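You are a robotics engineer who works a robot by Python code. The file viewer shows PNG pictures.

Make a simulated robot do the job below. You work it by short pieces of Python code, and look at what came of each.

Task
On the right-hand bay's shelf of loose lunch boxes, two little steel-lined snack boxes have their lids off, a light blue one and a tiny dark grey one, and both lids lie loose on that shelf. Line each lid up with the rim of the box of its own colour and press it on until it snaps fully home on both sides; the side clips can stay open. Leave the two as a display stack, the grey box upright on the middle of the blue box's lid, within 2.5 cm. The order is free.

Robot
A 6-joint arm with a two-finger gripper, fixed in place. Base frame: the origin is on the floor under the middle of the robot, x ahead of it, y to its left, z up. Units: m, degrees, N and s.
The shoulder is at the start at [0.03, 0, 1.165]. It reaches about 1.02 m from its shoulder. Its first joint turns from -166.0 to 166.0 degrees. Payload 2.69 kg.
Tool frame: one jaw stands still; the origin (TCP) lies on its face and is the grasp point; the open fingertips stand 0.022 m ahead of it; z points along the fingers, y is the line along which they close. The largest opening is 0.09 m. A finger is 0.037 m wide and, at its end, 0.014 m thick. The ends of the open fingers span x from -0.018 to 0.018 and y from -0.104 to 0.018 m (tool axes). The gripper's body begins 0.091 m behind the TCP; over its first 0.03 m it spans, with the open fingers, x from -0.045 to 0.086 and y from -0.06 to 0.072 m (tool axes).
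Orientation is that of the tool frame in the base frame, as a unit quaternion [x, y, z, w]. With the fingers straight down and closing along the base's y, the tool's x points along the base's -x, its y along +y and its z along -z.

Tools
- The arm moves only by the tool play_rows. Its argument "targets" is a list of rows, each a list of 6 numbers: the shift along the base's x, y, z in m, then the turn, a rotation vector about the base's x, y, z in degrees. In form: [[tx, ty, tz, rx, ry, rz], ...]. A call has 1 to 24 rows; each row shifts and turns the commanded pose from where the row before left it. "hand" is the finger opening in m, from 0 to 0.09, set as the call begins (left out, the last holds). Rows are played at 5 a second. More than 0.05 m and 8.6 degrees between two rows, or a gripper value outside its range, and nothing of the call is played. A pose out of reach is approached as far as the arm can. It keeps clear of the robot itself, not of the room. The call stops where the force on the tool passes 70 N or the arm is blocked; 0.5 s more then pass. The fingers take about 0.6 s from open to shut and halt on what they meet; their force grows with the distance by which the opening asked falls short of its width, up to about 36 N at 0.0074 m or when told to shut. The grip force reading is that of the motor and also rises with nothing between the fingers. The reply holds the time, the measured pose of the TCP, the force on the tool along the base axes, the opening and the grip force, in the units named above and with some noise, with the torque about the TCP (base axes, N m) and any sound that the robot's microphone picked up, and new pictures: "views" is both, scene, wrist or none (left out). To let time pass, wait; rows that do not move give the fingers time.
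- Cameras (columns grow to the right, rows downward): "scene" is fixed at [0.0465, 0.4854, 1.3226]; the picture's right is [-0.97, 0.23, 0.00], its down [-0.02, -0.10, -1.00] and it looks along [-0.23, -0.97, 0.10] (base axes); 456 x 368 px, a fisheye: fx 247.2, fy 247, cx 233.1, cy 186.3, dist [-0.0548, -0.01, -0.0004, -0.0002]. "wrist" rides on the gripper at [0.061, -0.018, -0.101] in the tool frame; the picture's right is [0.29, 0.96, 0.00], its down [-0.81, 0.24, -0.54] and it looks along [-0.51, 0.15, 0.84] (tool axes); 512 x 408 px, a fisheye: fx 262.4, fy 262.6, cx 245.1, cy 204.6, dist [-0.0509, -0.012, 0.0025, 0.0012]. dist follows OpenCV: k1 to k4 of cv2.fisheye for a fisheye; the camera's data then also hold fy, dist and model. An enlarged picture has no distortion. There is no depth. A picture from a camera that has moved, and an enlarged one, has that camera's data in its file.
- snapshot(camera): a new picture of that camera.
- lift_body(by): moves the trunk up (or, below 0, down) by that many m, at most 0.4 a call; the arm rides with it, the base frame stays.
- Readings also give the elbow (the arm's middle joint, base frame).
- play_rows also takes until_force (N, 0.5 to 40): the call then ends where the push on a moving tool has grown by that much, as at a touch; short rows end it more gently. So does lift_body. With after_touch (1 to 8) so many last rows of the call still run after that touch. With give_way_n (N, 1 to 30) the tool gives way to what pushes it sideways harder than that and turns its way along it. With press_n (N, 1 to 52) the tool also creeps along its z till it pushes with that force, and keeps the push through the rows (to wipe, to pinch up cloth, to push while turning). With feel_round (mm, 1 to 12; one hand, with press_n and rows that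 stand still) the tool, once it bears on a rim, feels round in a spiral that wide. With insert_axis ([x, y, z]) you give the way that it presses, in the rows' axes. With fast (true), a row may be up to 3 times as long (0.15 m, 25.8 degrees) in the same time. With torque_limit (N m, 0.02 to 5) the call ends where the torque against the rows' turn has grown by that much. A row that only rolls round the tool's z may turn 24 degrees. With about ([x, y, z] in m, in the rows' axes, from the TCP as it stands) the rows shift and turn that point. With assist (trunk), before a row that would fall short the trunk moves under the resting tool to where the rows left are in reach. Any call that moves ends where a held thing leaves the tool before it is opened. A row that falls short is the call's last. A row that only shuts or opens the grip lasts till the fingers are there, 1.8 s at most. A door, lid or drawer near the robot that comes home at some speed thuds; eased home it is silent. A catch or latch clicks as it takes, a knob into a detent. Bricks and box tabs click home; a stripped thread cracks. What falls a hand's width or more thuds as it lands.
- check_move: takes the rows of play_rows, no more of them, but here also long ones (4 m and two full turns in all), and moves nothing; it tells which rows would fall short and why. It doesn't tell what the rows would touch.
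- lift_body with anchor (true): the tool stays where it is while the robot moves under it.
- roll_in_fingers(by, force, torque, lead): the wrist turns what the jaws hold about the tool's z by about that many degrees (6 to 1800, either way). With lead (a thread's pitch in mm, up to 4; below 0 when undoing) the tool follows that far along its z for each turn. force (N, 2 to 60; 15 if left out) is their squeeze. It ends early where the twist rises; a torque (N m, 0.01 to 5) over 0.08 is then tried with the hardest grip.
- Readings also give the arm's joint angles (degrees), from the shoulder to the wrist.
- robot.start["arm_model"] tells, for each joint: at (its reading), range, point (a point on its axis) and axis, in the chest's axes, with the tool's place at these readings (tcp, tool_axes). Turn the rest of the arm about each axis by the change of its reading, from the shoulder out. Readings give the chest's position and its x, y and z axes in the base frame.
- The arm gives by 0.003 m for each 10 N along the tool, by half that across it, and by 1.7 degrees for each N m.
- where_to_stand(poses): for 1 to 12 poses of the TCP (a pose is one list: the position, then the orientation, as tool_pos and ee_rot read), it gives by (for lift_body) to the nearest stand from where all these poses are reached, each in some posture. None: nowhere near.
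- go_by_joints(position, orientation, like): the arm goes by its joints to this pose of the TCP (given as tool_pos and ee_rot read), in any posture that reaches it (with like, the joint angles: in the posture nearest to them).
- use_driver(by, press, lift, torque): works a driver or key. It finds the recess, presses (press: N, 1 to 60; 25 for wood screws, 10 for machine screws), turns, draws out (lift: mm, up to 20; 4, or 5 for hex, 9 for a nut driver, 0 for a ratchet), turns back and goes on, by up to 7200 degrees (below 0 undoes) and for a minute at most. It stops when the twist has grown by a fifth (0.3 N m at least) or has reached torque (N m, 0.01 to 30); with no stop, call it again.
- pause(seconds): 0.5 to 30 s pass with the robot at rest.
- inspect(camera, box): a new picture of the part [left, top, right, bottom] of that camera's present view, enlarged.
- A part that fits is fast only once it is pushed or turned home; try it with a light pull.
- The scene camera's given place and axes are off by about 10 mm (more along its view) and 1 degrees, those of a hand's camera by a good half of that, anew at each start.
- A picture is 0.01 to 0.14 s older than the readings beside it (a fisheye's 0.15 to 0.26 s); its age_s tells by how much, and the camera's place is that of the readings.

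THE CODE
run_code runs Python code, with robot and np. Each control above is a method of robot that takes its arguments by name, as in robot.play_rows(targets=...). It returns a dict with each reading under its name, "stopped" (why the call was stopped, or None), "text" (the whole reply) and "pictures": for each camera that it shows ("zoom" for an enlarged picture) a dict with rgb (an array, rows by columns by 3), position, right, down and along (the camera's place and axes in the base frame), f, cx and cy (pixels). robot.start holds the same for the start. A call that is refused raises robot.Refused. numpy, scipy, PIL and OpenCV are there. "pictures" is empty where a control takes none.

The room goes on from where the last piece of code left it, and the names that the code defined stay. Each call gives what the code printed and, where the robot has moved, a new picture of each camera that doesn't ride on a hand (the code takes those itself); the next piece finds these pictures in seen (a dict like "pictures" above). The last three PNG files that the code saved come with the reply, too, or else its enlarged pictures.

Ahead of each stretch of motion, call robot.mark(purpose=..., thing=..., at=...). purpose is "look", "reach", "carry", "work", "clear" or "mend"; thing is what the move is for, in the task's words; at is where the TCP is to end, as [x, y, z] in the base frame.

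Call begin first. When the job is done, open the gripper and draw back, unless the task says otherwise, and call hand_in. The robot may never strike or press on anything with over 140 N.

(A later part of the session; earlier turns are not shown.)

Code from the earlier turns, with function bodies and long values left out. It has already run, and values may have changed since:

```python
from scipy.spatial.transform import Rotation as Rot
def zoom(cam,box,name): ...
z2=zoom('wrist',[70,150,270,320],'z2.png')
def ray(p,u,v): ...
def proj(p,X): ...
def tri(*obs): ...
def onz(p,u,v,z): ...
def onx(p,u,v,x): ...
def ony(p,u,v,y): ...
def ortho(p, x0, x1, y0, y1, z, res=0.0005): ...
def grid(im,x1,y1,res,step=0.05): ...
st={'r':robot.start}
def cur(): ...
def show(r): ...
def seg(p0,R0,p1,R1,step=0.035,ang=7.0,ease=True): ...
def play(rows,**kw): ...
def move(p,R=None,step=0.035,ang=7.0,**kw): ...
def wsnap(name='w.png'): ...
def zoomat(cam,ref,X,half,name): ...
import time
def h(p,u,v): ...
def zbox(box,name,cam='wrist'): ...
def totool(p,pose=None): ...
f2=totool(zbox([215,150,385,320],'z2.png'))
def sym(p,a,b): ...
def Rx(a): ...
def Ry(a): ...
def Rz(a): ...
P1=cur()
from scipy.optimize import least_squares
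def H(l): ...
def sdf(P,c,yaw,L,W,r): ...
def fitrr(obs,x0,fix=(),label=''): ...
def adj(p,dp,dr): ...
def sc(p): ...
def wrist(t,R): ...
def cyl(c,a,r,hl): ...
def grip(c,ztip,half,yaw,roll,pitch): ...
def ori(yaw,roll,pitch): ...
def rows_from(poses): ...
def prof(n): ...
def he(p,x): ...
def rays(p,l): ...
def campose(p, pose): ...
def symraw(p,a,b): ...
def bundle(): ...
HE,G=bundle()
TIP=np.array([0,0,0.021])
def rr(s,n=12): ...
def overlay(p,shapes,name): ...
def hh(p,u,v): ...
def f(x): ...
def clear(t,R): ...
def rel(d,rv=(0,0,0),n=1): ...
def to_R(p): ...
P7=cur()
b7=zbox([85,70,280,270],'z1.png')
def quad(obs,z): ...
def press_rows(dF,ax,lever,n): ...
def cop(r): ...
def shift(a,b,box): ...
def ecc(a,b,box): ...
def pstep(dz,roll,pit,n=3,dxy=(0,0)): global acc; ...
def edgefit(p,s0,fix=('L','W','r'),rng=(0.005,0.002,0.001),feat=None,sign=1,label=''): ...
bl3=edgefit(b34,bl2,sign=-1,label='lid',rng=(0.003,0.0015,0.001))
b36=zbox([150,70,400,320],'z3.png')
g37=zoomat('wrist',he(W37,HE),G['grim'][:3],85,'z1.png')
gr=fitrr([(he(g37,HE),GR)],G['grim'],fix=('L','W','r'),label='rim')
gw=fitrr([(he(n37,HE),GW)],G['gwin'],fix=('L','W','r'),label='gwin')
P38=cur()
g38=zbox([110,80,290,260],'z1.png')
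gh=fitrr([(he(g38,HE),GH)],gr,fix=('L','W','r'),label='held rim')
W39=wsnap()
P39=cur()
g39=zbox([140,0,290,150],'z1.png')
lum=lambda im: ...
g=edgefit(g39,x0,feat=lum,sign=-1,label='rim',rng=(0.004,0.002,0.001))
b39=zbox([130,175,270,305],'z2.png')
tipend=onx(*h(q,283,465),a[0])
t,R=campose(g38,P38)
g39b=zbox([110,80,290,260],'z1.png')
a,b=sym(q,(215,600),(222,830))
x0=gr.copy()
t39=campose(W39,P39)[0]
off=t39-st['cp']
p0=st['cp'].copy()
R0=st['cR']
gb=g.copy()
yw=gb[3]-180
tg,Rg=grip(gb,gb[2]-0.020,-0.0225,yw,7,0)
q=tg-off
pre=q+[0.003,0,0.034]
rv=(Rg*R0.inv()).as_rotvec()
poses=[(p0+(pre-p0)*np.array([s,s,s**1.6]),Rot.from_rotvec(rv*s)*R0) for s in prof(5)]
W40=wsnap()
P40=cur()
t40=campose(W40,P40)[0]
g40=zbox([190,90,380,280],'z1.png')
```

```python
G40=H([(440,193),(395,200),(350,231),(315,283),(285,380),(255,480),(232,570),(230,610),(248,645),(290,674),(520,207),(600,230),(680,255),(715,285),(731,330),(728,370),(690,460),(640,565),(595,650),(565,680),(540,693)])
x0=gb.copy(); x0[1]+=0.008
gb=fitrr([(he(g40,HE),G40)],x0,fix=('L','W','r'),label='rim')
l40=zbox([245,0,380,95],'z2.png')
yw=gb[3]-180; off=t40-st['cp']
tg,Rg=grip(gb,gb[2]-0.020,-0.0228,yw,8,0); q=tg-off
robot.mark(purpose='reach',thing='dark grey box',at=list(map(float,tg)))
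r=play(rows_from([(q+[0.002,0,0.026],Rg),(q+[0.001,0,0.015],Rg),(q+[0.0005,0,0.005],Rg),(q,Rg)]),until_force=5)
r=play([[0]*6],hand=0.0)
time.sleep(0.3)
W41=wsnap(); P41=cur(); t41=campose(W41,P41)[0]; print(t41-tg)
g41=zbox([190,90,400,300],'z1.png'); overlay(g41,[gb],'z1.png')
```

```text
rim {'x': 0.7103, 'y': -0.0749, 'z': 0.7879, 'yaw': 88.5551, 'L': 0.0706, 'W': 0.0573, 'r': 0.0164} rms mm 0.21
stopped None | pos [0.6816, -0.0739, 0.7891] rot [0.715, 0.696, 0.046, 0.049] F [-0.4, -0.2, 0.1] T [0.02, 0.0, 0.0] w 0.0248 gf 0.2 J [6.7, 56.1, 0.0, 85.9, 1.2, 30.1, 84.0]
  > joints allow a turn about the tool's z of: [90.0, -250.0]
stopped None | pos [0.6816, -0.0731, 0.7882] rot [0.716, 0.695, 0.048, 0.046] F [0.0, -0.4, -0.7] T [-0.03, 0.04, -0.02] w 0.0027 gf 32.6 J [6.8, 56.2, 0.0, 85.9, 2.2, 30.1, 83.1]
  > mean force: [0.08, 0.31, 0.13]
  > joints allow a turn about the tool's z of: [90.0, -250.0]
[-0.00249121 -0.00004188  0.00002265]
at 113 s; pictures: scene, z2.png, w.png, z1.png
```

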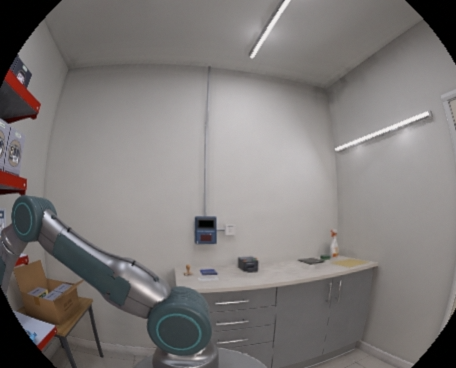

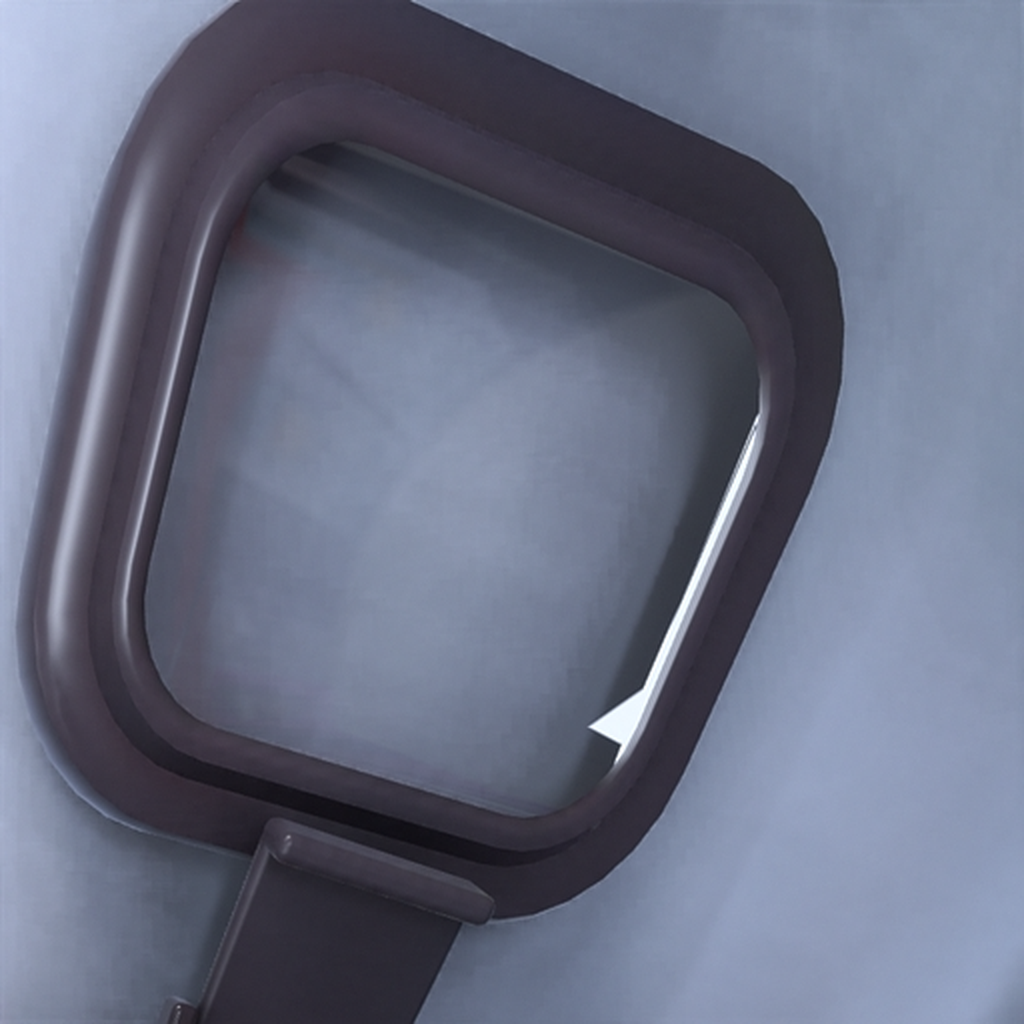

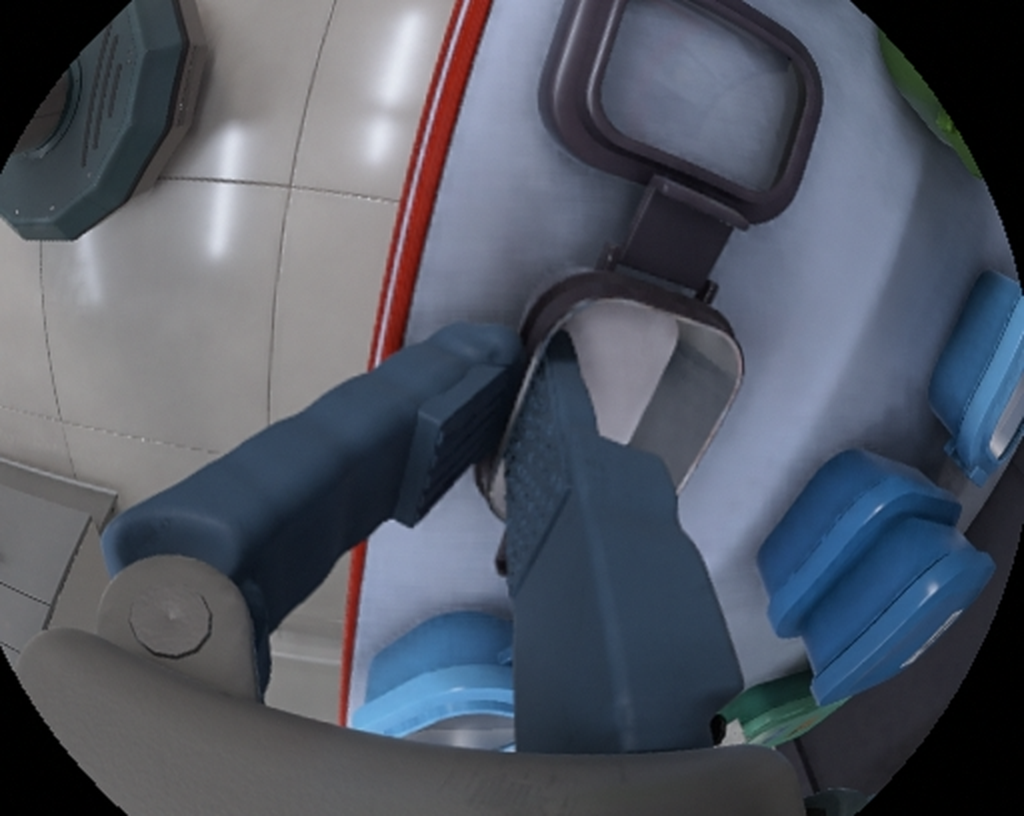

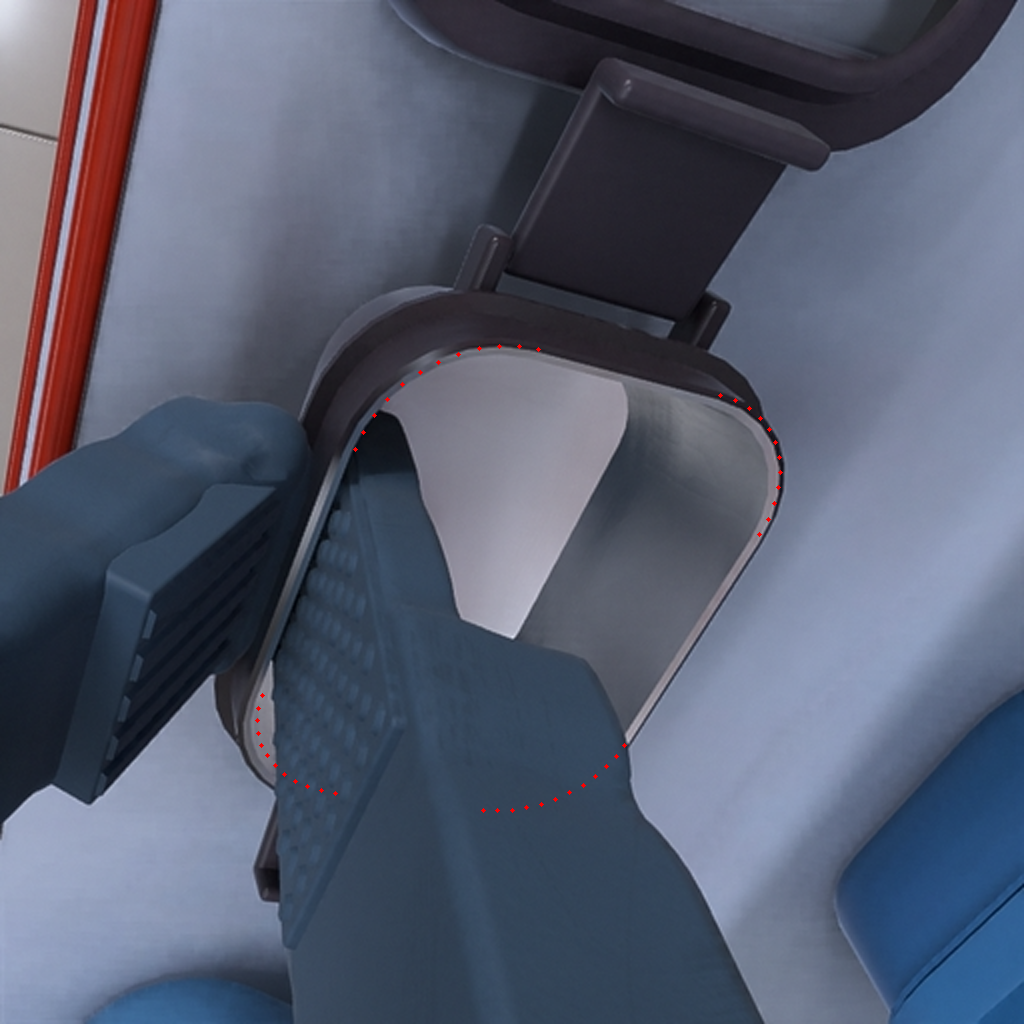

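```python
def fit6(obs,s0,label=''):
    O=np.concatenate([np.tile(p['position'],(len(l),1)) for p,l in obs]); D=np.concatenate([rays(p,l) for p,l in obs])
    def f(x):
        R=Rot.from_rotvec([x[4],x[5],0],degrees=True).inv(); o=R.apply(O-x[:3]); d=R.apply(D)
        P=o-d*(o[:,2]/d[:,2])[:,None]; return sdf(P,np.zeros(2),x[3],*s0[4:7])*1000
    s=least_squares(f,np.r_[s0[:4],0,0],x_scale=[.001,.001,.001,1,1,1],loss='soft_l1',f_scale=0.4); print(label,s.x.round(4),'rms',np.sqrt(np.mean(f(s.x)**2)).round(2)); return s.x
G41=H([(505,347),(460,353),(420,373),(380,404),(350,440),(320,500),(285,590),(255,670),(243,720),(250,755),(270,783),(560,358),(640,377),(720,398),(755,413),(776,440),(781,480),(767,525),(720,600),(670,678),(630,740)])
gh=fit6([(he(g41,HE),G41)],gb,'held'); gh0=fitrr([(he(g41,HE),G41)],gb,fix=('L','W','r'))
off=t41-st['cp']; R0=st['cR']; p0=st['cp'].copy()
dyaw=61.1-gh0[3]
tp=np.r_[0.702,-0.238,0]+Rz(dyaw).apply(t41-np.r_[gh0[:2],0])+[0,0,0.064]-off
robot.mark(purpose='carry',thing='dark grey box',at=list(map(float,tp-[0,0,0.014])))
up=p0+[0,-0.010,0.055]
poses=[(p0+np.array(d),R0) for d in ([0,0,0.003],[0,-0.001,0.011],[0,-0.002,0.024],[0,-0.005,0.040])]+[(up,R0)]
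mid=tp+0.055*np.array([0.1,1,0])
poses+=[(up+(mid-up)*s+np.array([0,0,0.006])*np.sin(np.pi*s**0.6),Rz(dyaw*s)*R0) for s in prof(7)]
r=play(rows_from(poses)+[[0]*6]*2)
W42=wsnap(); P42=cur(); overlay(W42,[bl3],'w.png')
g42=zbox([190,90,400,300],'z1.png'); s42=zbox([18,316,42,342],'z2.png','scene')
```

```text
held [ 0.7075 -0.0741  0.7914 88.8154  1.0396  0.2063] rms 0.31
 {'x': 0.7078, 'y': -0.0743, 'z': 0.791, 'yaw': 88.1291, 'L': 0.0706, 'W': 0.0573, 'r': 0.0164} rms mm 0.35
stopped None | pos [0.686, -0.1703, 0.8528] rot [0.857, 0.51, 0.033, 0.059] F [0.1, 0.0, -0.4] T [0.0, 0.04, 0.01] w 0.0027 gf 32.5 J [13.8, 52.2, 0.0, 81.7, -3.5, 38.5, 107.3]
  > mean force: [-0.05, -0.25, -0.46]
  > joints allow a turn about the tool's z of: [60.0, -280.0]
at 116 s; pictures: scene, w.png, z1.png, z2.png
```

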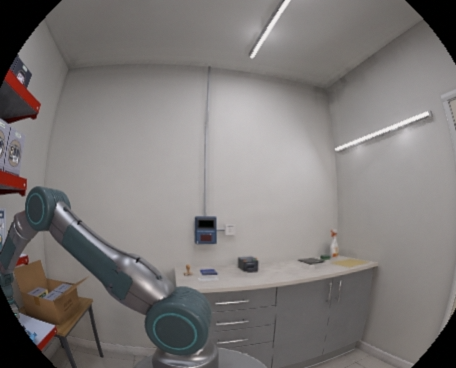

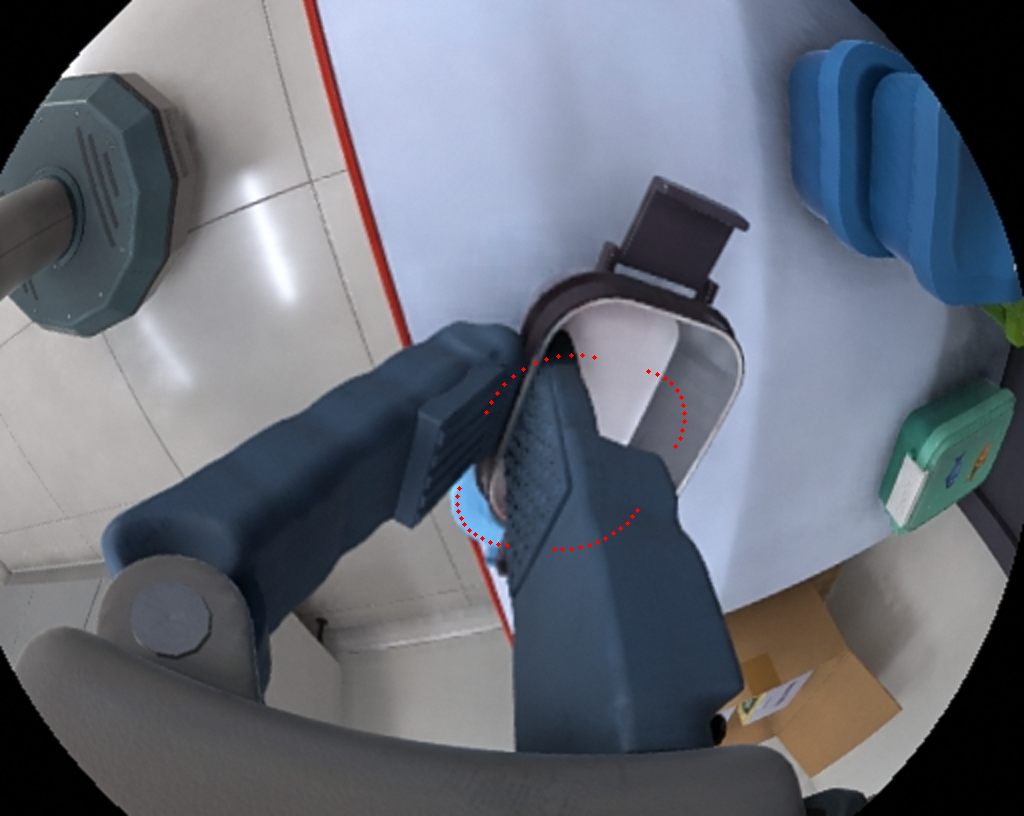

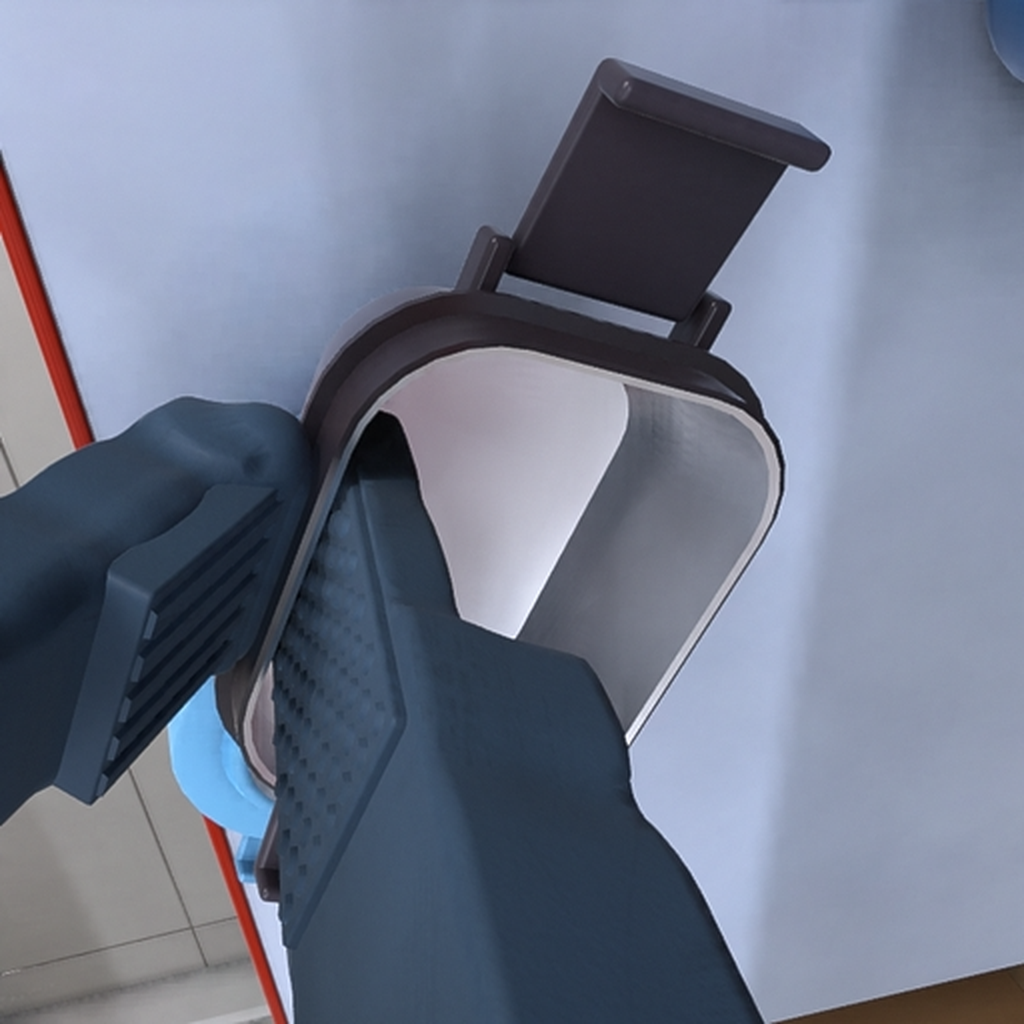

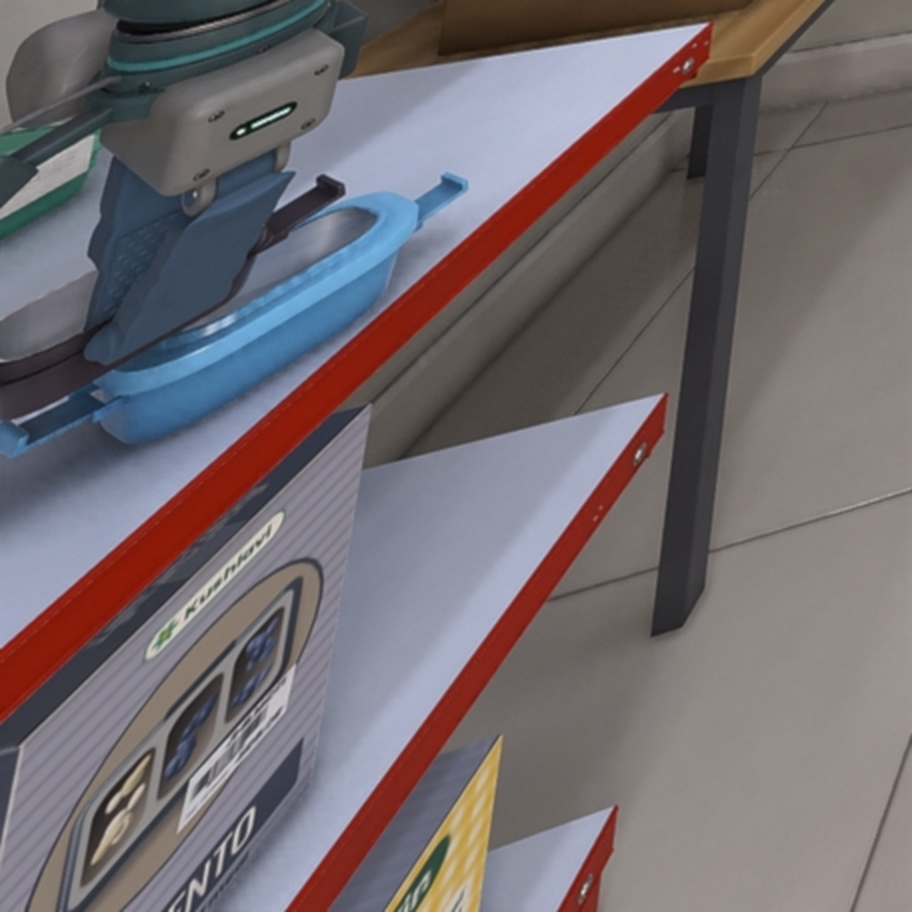

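```python
x0=bl3.copy(); x0[2]=0.804
b=fitrr([(he(g42,HE),H([(180,705),(170,735),(175,775),(195,808),(230,829),(262,837)]))],x0,fix=('L','W','r','z','yaw'),label='blue')
x0=bl3.copy(); b2=edgefit(b36,x0,sign=-1,rng=(0.004,0.002,0.001),label='blue(b36)')
x0=gh0.copy(); x0[:4]=[0.707,-0.183,0.855,61]
gq=fitrr([(he(g42,HE),G41)],x0,fix=('L','W','r'),label='grey')
tgt=(b[:2]+b2[:2])/2; d=np.r_[tgt-gq[:2],-0.005]; print(tgt,d)
robot.mark(purpose='carry',thing='dark grey box',at=list(map(float,cur()[0]+d-[0,0,0.009])))
r=move(st['cp']+d,step=0.016)
r=play([[0,0,-0.003,0,0,0]]+[[0,0,-0.0015,0,0,0]]*10,until_force=2.5)
time.sleep(0.4)
W43=wsnap(); P43=cur(); g43=zbox([190,90,400,300],'z1.png'); s43=zbox([18,316,42,342],'z2.png','scene')
```

```text
blue {'x': 0.7007, 'y': -0.238, 'z': 0.804, 'yaw': 61.1088, 'L': 0.0964, 'W': 0.0822, 'r': 0.0298} rms mm 0.18
blue(b36) {'x': 0.7008, 'y': -0.236, 'z': 0.8049, 'yaw': 62.6293, 'L': 0.0964, 'W': 0.0822, 'r': 0.0298} rms mm 1.39
blue(b36) {'x': 0.7008, 'y': -0.2359, 'z': 0.8042, 'yaw': 61.3731, 'L': 0.0964, 'W': 0.0822, 'r': 0.0298} rms mm 0.65
blue(b36) {'x': 0.7011, 'y': -0.2357, 'z': 0.804, 'yaw': 61.4959, 'L': 0.0964, 'W': 0.0822, 'r': 0.0298} rms mm 0.36
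grey {'x': 0.7086, 'y': -0.1821, 'z': 0.8564, 'yaw': 61.8557, 'L': 0.0706, 'W': 0.0573, 'r': 0.0164} rms mm 0.31
[ 0.70088681 -0.23686631] [-0.0076893  -0.05477449 -0.005     ]
stopped None | pos [0.6782, -0.2243, 0.8463] rot [0.857, 0.511, 0.033, 0.059] F [-0.4, 0.7, 0.0] T [0.0, 0.0, 0.0] w 0.0027 gf 32.8 J [18.6, 53.7, 0.0, 79.7, -2.5, 38.8, 101.6]
  > joints allow a turn about the tool's z of: [70.0, -270.0]
stopped stopped in row 8: the force on the tool changed by as much as was asked; the commanded pose now lies on the row's line, as far along as the tool got | pos [0.6787, -0.2242, 0.8377] rot [0.857, 0.511, 0.035, 0.058] F [0.5, 0.5, -0.3] T [0.03, -0.01, 0.01] w 0.0027 gf 32.7 J [18.6, 54.5, 0.0, 79.5, -2.2, 38.1, 101.4]
  > joints allow a turn about the tool's z of: [70.0, -270.0]
  > stopped in row 8: the force on the tool changed by as much as was asked; the commanded pose now lies on the row's line, as far along as the tool got
at 119 s; pictures: scene, w.png, z1.png, z2.png
```

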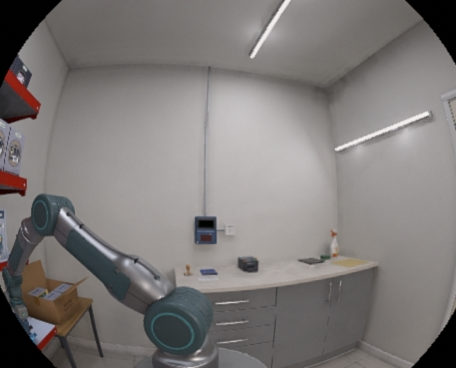

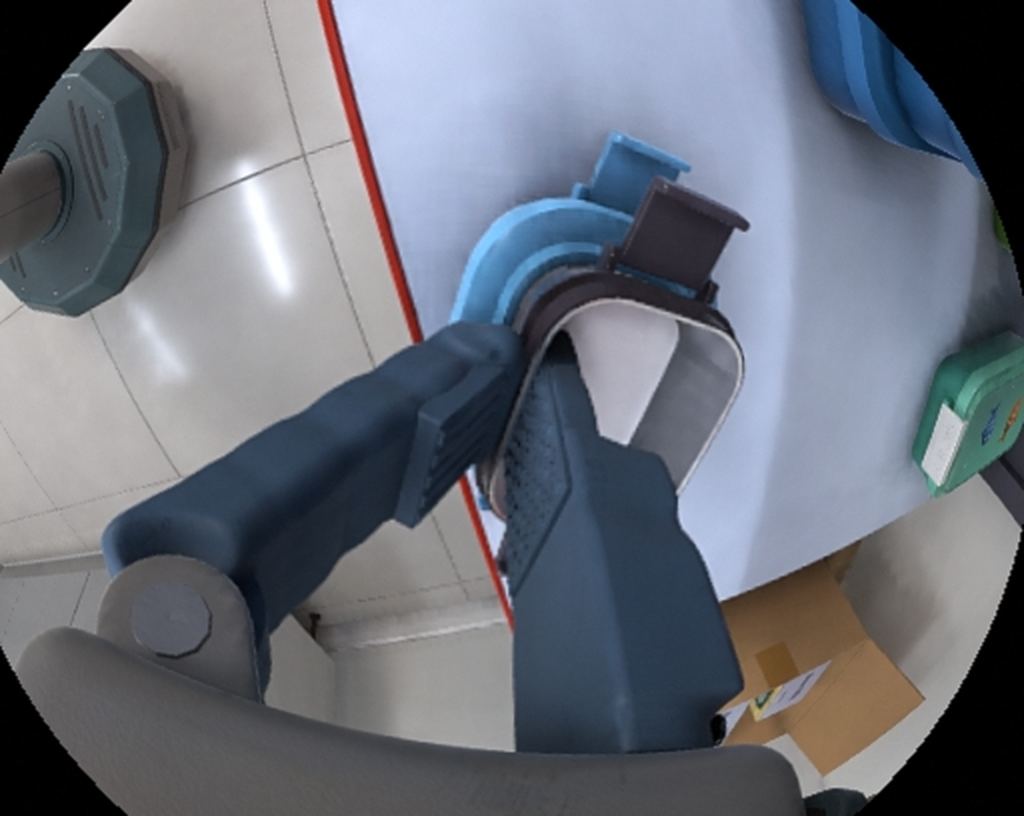

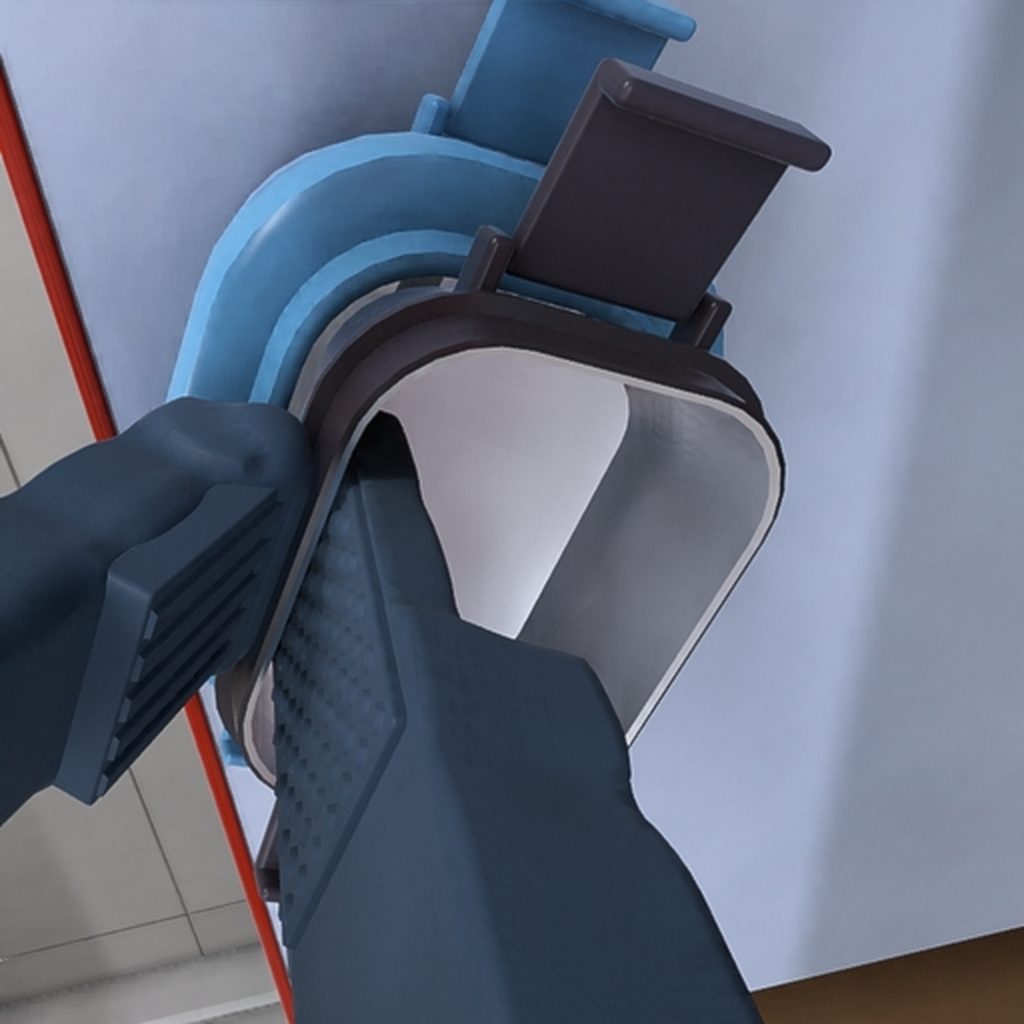

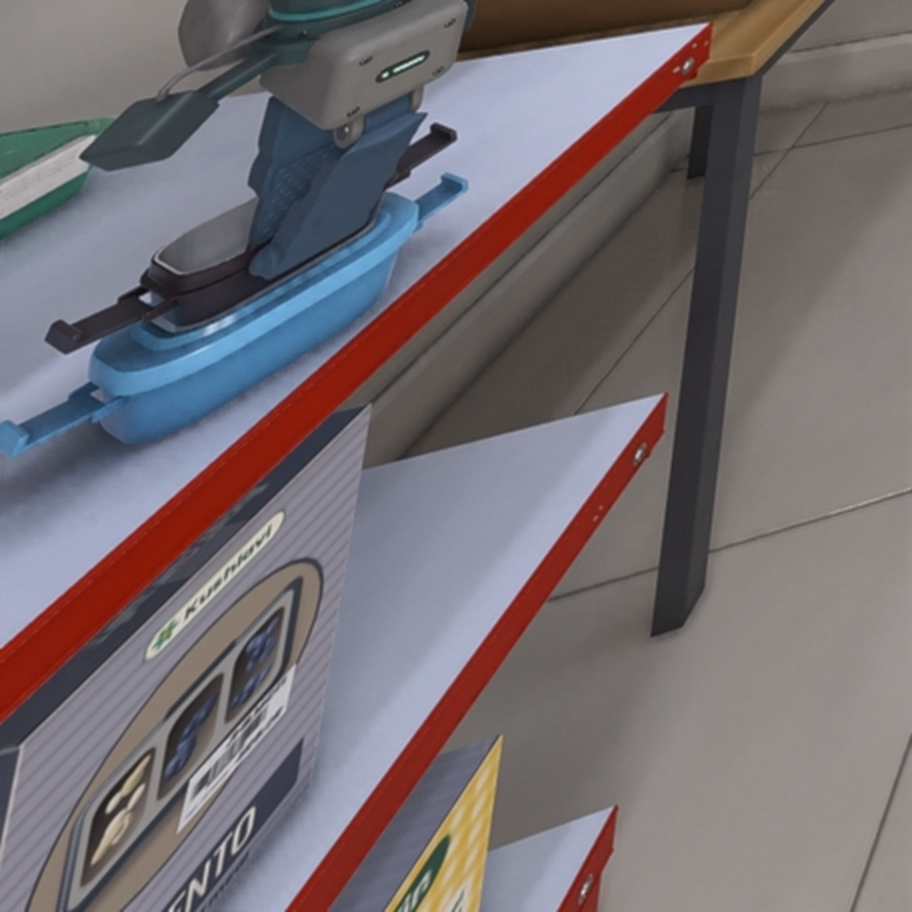

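```python
def fromtool(p,pose):
    t,R=pose;q=dict(p);q['position']=R.apply(p['position'])+t
    for k in('right','down','along'): q[k]=R.apply(p[k])
    return q
f2w=fromtool(f2,(np.array([0.6086,0.0301,0.9616]),Rot.from_quat([0.0,1.0,-0.002,-0.001])))
print('right clip',tri((he(z2,HE),433,186),hh(f2w,690,412)),tri((he(z2,HE),424,183),hh(f2w,672,402)),tri((he(z2,HE),421,220),hh(f2w,636,489)))
q=totool(he(f2w,HE),campose(f2w,P1))
for a in ((355,113),(440,378),(600,430),(655,540)): print([onx(*h(q,*a),x) for x in (0.012,0.018)])
print('left clip',[[onz(he(z2,HE),u,v,z) for u,v in((291,143),(284,178))] for z in (0.80,0.81)])
x0=gw.copy()
gw2=fitrr([(he(l40,HE),H([(335,141),(290,157),(250,195),(222,250),(195,350),(165,490),(145,600),(150,660),(180,708),(260,742),(400,783),(510,815),(560,811),(600,780),(760,410),(755,350),(725,300),(620,254),(500,203),(400,160)]))],x0,fix=('L','W','r'),label='grey win')
```

```text
right clip (array([0.694 , 0.1801, 0.8056]), [0.0002, 0.0002]) (array([0.6913, 0.1728, 0.8082]), [0.0, 0.0]) (array([0.7215, 0.1783, 0.8087]), [0.0026, 0.0026])
[array([0.012 , 0.0114, 0.0336]), array([0.018 , 0.0069, 0.0174])]
[array([ 0.012 ,  0.0116, -0.0196]), array([ 0.018 ,  0.0071, -0.0297])]
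[array([ 0.012 ,  0.0253, -0.0215]), array([ 0.018 ,  0.0192, -0.0313])]
[array([ 0.012 ,  0.0256, -0.0345]), array([ 0.018 ,  0.0195, -0.0428])]
left clip [[array([0.6907, 0.0734, 0.8   ]), array([0.7225, 0.0717, 0.8   ])], [array([0.6843, 0.0755, 0.81  ]), array([0.7151, 0.0739, 0.81  ])]]
grey win {'x': 0.7102, 'y': 0.0179, 'z': 0.7703, 'yaw': 0.2377, 'L': 0.0581, 'W': 0.0438, 'r': 0.0109} rms mm 0.1
at 119 s; pictures: none, as the robot has not moved
```

```python
GL=np.array([0.7098,0.0172,0.7654,0.0,0.0791,0.0657,0.0193])
tg,Rg=grip(GL,0.762,0.036,0,7.2,5); print(tg,clear(tg,Rg),clear(tg+[0,0,0.06],Rg))
print('place',clear(*grip([0.701,-0.237],0.845,0.034,61.5,7.2,5)),clear(*grip([0.701,-0.237],0.833,0.034,61.5,7.2,5)))
robot.mark(purpose='clear',thing='dark grey box',at=[0.683,-0.227,0.872])
r=play([[0]*6],hand=0.025)
st['cp'],st['cR']=cur(); p0=st['cp'].copy(); R0=st['cR']; ay=Rz(-118.4).apply([0,1,0])
p1=p0+0.005*ay+[0,0,0.034]
r=play(rows_from([(p0+0.003*ay+[0,0,0.003],R0),(p0+0.005*ay+[0,0,0.016],R0),(p1,R0)]))
robot.mark(purpose='reach',thing='dark grey lid',at=list(map(float,tg)))
pre=tg+[-0.003,-0.008,0.05]
poses=[(p1+(pre-p1)*np.array([s**1.5,s,s**2.5])+np.sin(np.pi*s)*np.array([0,0,0.008]),ori(-118.4*(1-s),8-0.8*s,5*s)) for s in prof(16)]
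print([clear(*q)[0] for q in poses])
r=play(rows_from(poses)+[[0]*6],hand=0.076)
time.sleep(0.3)
W44=wsnap(); P44=cur(); overlay(W44,[GL,gw2],'w.png')
l44=zoomat('wrist',he(W44,HE),GL[:3],80,'z1.png'); s44=zbox([18,316,42,342],'z2.png','scene')
```

```text
[0.70798416 0.050568   0.78275513] (0.034, 0.663) (0.021, 0.658)
place (0.0088, 0.707) (0.0088, 0.707)
stopped None | pos [0.6781, -0.2253, 0.8382] rot [0.857, 0.511, 0.035, 0.059] F [-0.2, 0.3, 0.2] T [-0.02, -0.03, 0.04] w 0.0248 gf 0.0 J [18.7, 54.5, 0.0, 79.6, -2.1, 38.1, 101.3]
  > mean force: [-0.24, 0.05, -0.01]
  > joints allow a turn about the tool's z of: [70.0, -270.0]
stopped None | pos [0.6821, -0.2262, 0.8714] rot [0.857, 0.511, 0.035, 0.059] F [1.0, 0.2, 0.5] T [0.01, -0.03, -0.02] w 0.0248 gf 0.1 J [18.7, 51.9, 0.0, 78.7, -2.0, 41.5, 101.1]
  > joints allow a turn about the tool's z of: [70.0, -270.0]
[0.046, 0.0461, 0.0457, 0.045, 0.0441, 0.0429, 0.0416, 0.0401, 0.0384, 0.0364, 0.0343, 0.0319, 0.0294, 0.0288, 0.0254, 0.0232]
stopped None | pos [0.7039, 0.0432, 0.8311] rot [-0.002, 0.997, 0.064, 0.041] F [-0.1, -0.5, 0.1] T [-0.01, -0.02, -0.02] w 0.0756 gf 0.1 J [-1.1, 55.1, 0.0, 79.4, 11.0, 40.9, -7.2]
  > joints allow a turn about the tool's z of: [180.0, -160.0]
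at 126 s; pictures: scene, w.png, z1.png, z2.png
```

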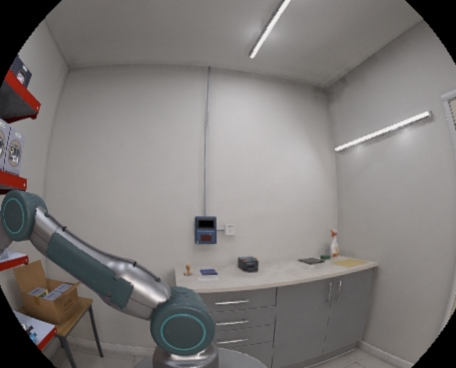

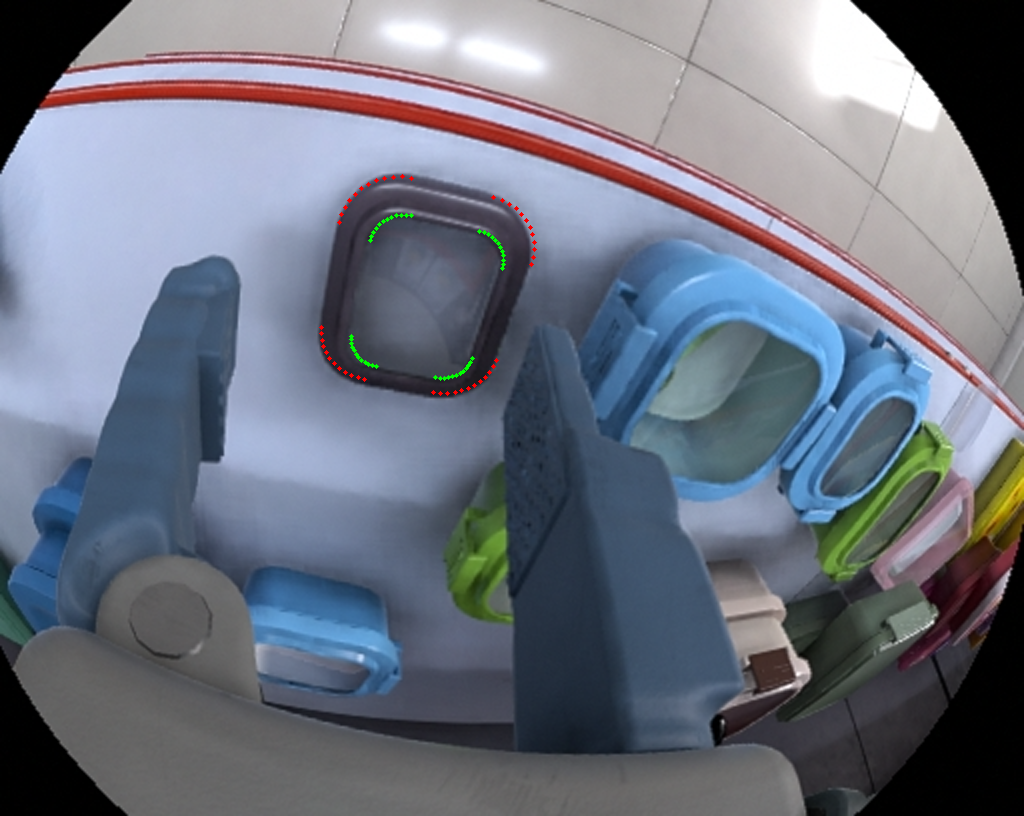

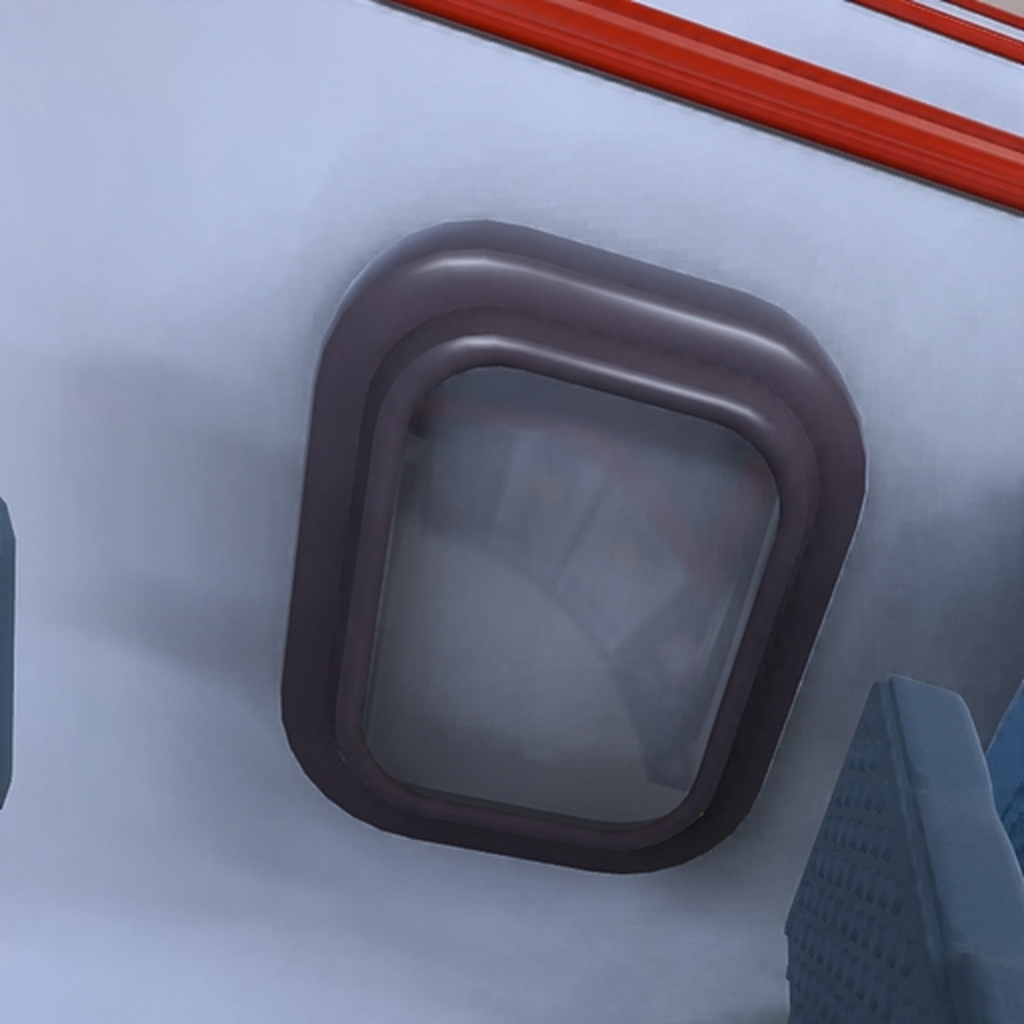

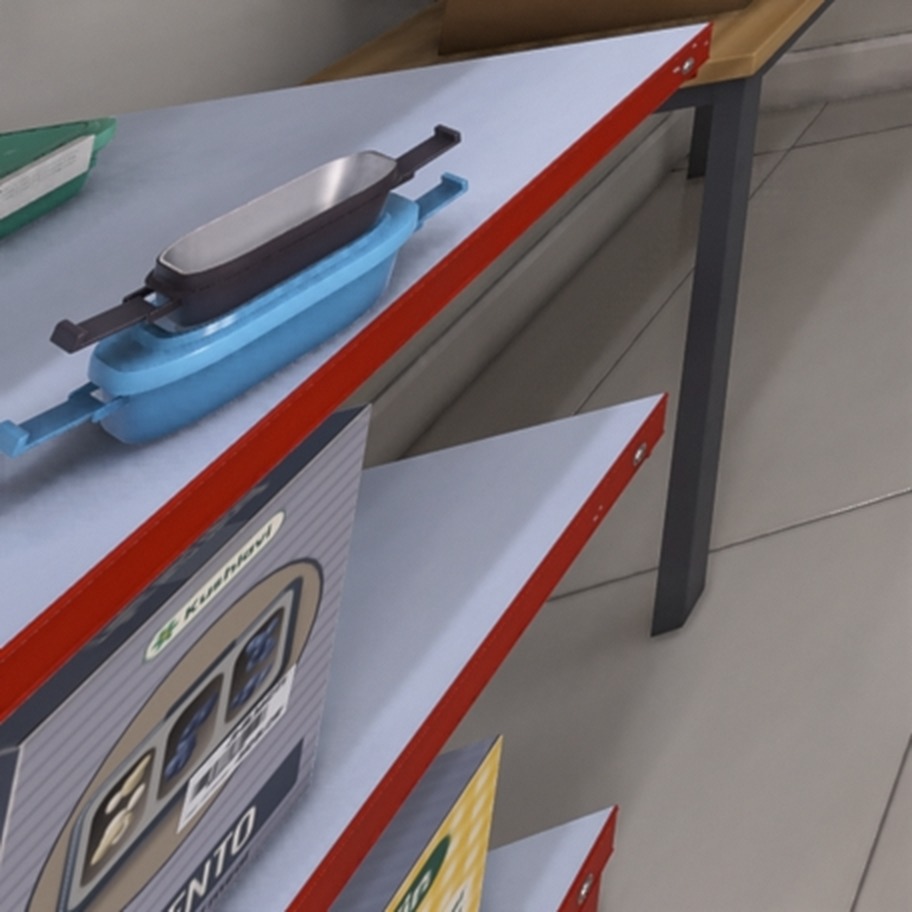

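```python
gw3=fitrr([(he(l44,HE),H([(497,366),(455,373),(420,397),(404,440),(390,540),(377,640),(367,730),(377,762),(405,784),(500,803),(600,822),(650,821),(685,799),(712,720),(745,620),(773,535),(777,485),(757,447),(720,425),(630,399),(550,376)]))],gw2,fix=('L','W','r'),label='win')
x0=GL.copy(); x0[:2]=gw3[:2]; x0[2]=gw3[2]-0.0045
go3=fitrr([(he(l44,HE),H([(316,380),(303,490),(292,600),(281,705),(294,757),(330,800),(385,831),(500,852),(620,873),(680,866),(730,835),(760,790),(800,685),(840,575),(865,490)]))],x0,fix=('z',),label='outer')
print('clip',onz(he(W44,HE),641/2,328/2,0.806),onz(he(W44,HE),598/2,400/2,0.806),onz(he(W44,HE),615/2,290/2,0.785))
t44=campose(W44,P44)[0]; off=t44-st['cp']
tg,Rg=grip(gw3,0.7605,0.0355,0,7.2,6); q=tg-off+[0.002,0,0]; print(tg,off)
r=play(rows_from([(q+[0,-0.004,0.038],Rg),(q+[0,-0.0005,0.024],Rg),(q+[0,0,0.014],Rg)])+[[0]*6]*2)
W45=wsnap(); P45=cur(); print(campose(W45,P45)[0]-tg); l45=zbox([130,90,340,300],'z1.png')
```

```text
win {'x': 0.7112, 'y': 0.017, 'z': 0.7713, 'yaw': 0.5574, 'L': 0.0581, 'W': 0.0438, 'r': 0.0109} rms mm 0.23
outer {'x': 0.712, 'y': 0.0171, 'z': 0.7668, 'yaw': -0.0734, 'L': 0.0784, 'W': 0.0655, 'r': 0.0189} rms mm 0.09
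clip [0.6849 0.0756 0.806 ] [0.7121 0.0735 0.806 ] [0.6836 0.0734 0.785 ]
[0.70899347 0.04990913 0.78122028] [-0.00102303 -0.00018402 -0.00028965]
stopped None | pos [0.7113, 0.0497, 0.7945] rot [-0.003, 0.997, 0.062, 0.049] F [0.3, -0.4, 0.9] T [0.06, 0.02, -0.01] w 0.0756 gf 0.0 J [-1.8, 59.2, 0.0, 77.5, 11.3, 37.7, -7.1]
  > mean force: [0.07, 0.05, -0.24]
  > joints allow a turn about the tool's z of: [180.0, -160.0]
[ 0.00212375 -0.0011407   0.0131415 ]
at 127 s; pictures: scene, w.png, z1.png
```

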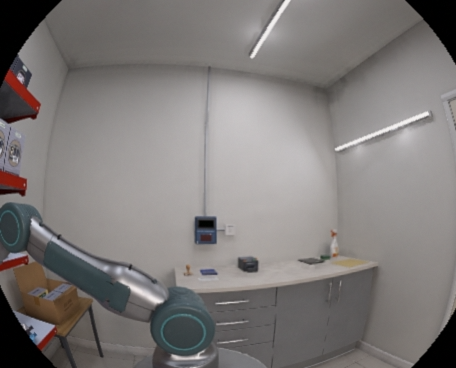

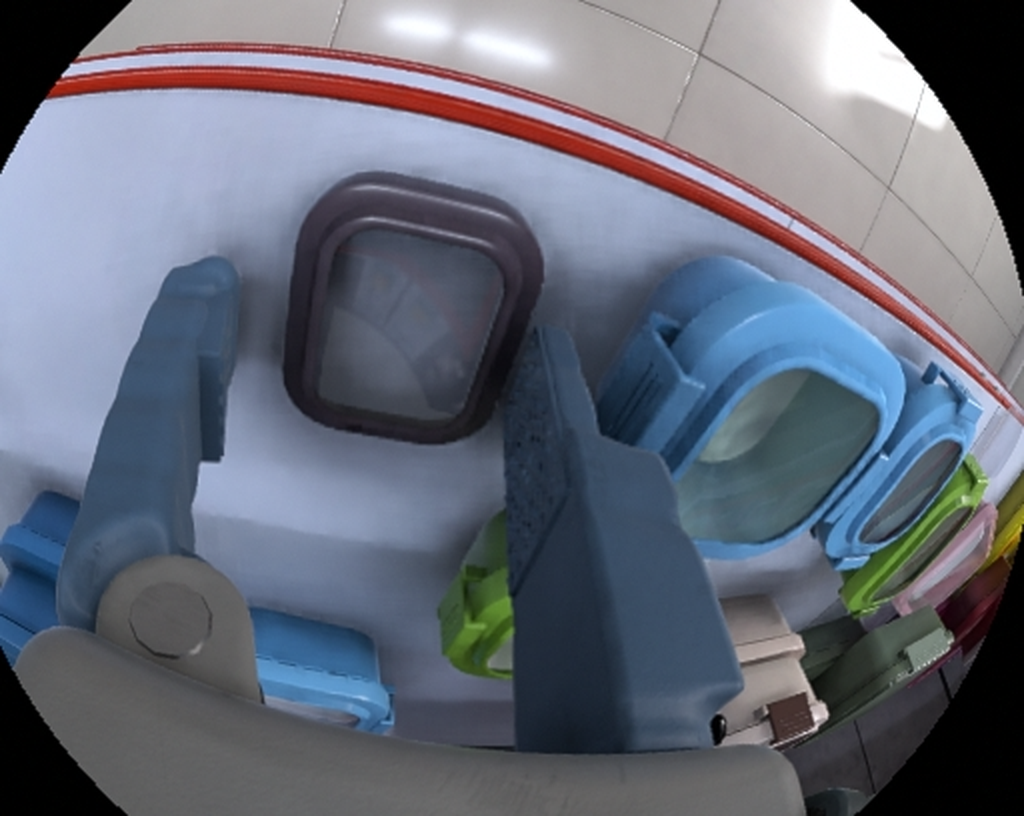

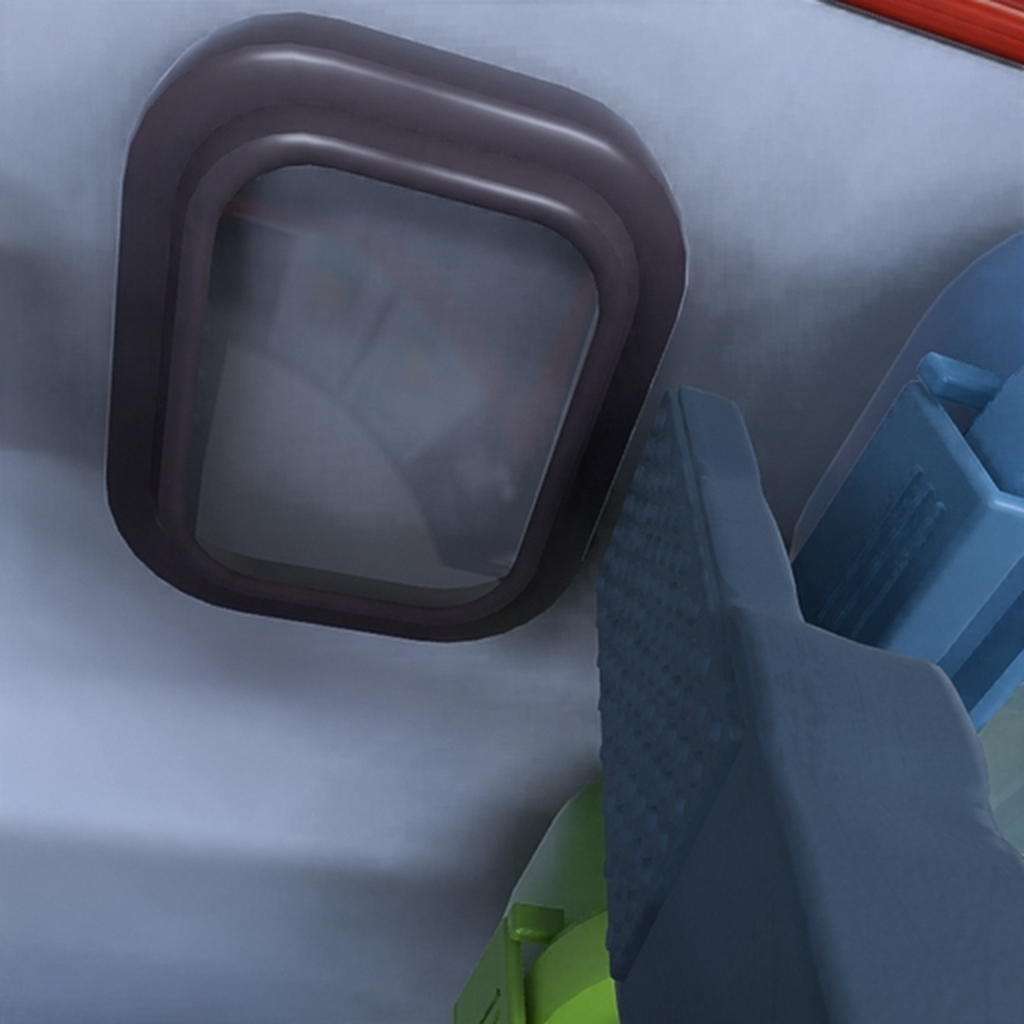

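```python
r=play([[0,0.0005,-0.0045,0,0,0],[0,0,-0.004,0,0,0],[0,-0.003,-0.0005,0,0,0],[0,-0.004,-0.0005,0,0,0]]+[[0,0,-0.001,0,0,0]]*7,until_force=2.5)
if r['tool_pos'][2]<0.7845:
    r=play([[0,0,0.0005,0,0,0],[0]*6,[0]*6,[0]*6,[0]*6],hand=0.058)
time.sleep(0.3)
W46=wsnap(); P46=cur(); print(campose(W46,P46)[0]-tg); l46=zbox([110,70,300,260],'z1.png')
```

```text
stopped stopped in row 9: the force on the tool changed by as much as was asked; the commanded pose now lies on the row's line, as far along as the tool got | pos [0.7123, 0.044, 0.7826] rot [-0.004, 0.997, 0.061, 0.049] F [-0.1, 0.1, 1.5] T [0.03, 0.01, 0.0] w 0.0756 gf 0.1 J [-1.3, 60.5, 0.0, 76.8, 11.5, 37.2, -7.8]
  > joints allow a turn about the tool's z of: [180.0, -160.0]
  > stopped in row 9: the force on the tool changed by as much as was asked; the commanded pose now lies on the row's line, as far along as the tool got
stopped None | pos [0.7129, 0.0433, 0.7839] rot [-0.002, 0.997, 0.061, 0.05] F [-0.3, -0.7, 1.9] T [-0.19, 0.02, 0.03] w 0.0642 gf 35.6 J [-1.2, 60.3, 0.0, 77.0, 11.7, 37.2, -8.1]
  > mean force: [-0.08, -0.98, 2.07]
  > joints allow a turn about the tool's z of: [180.0, -160.0]
[ 0.00326227 -0.00826964  0.00411653]
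at 131 s; pictures: scene, w.png, z1.png
```

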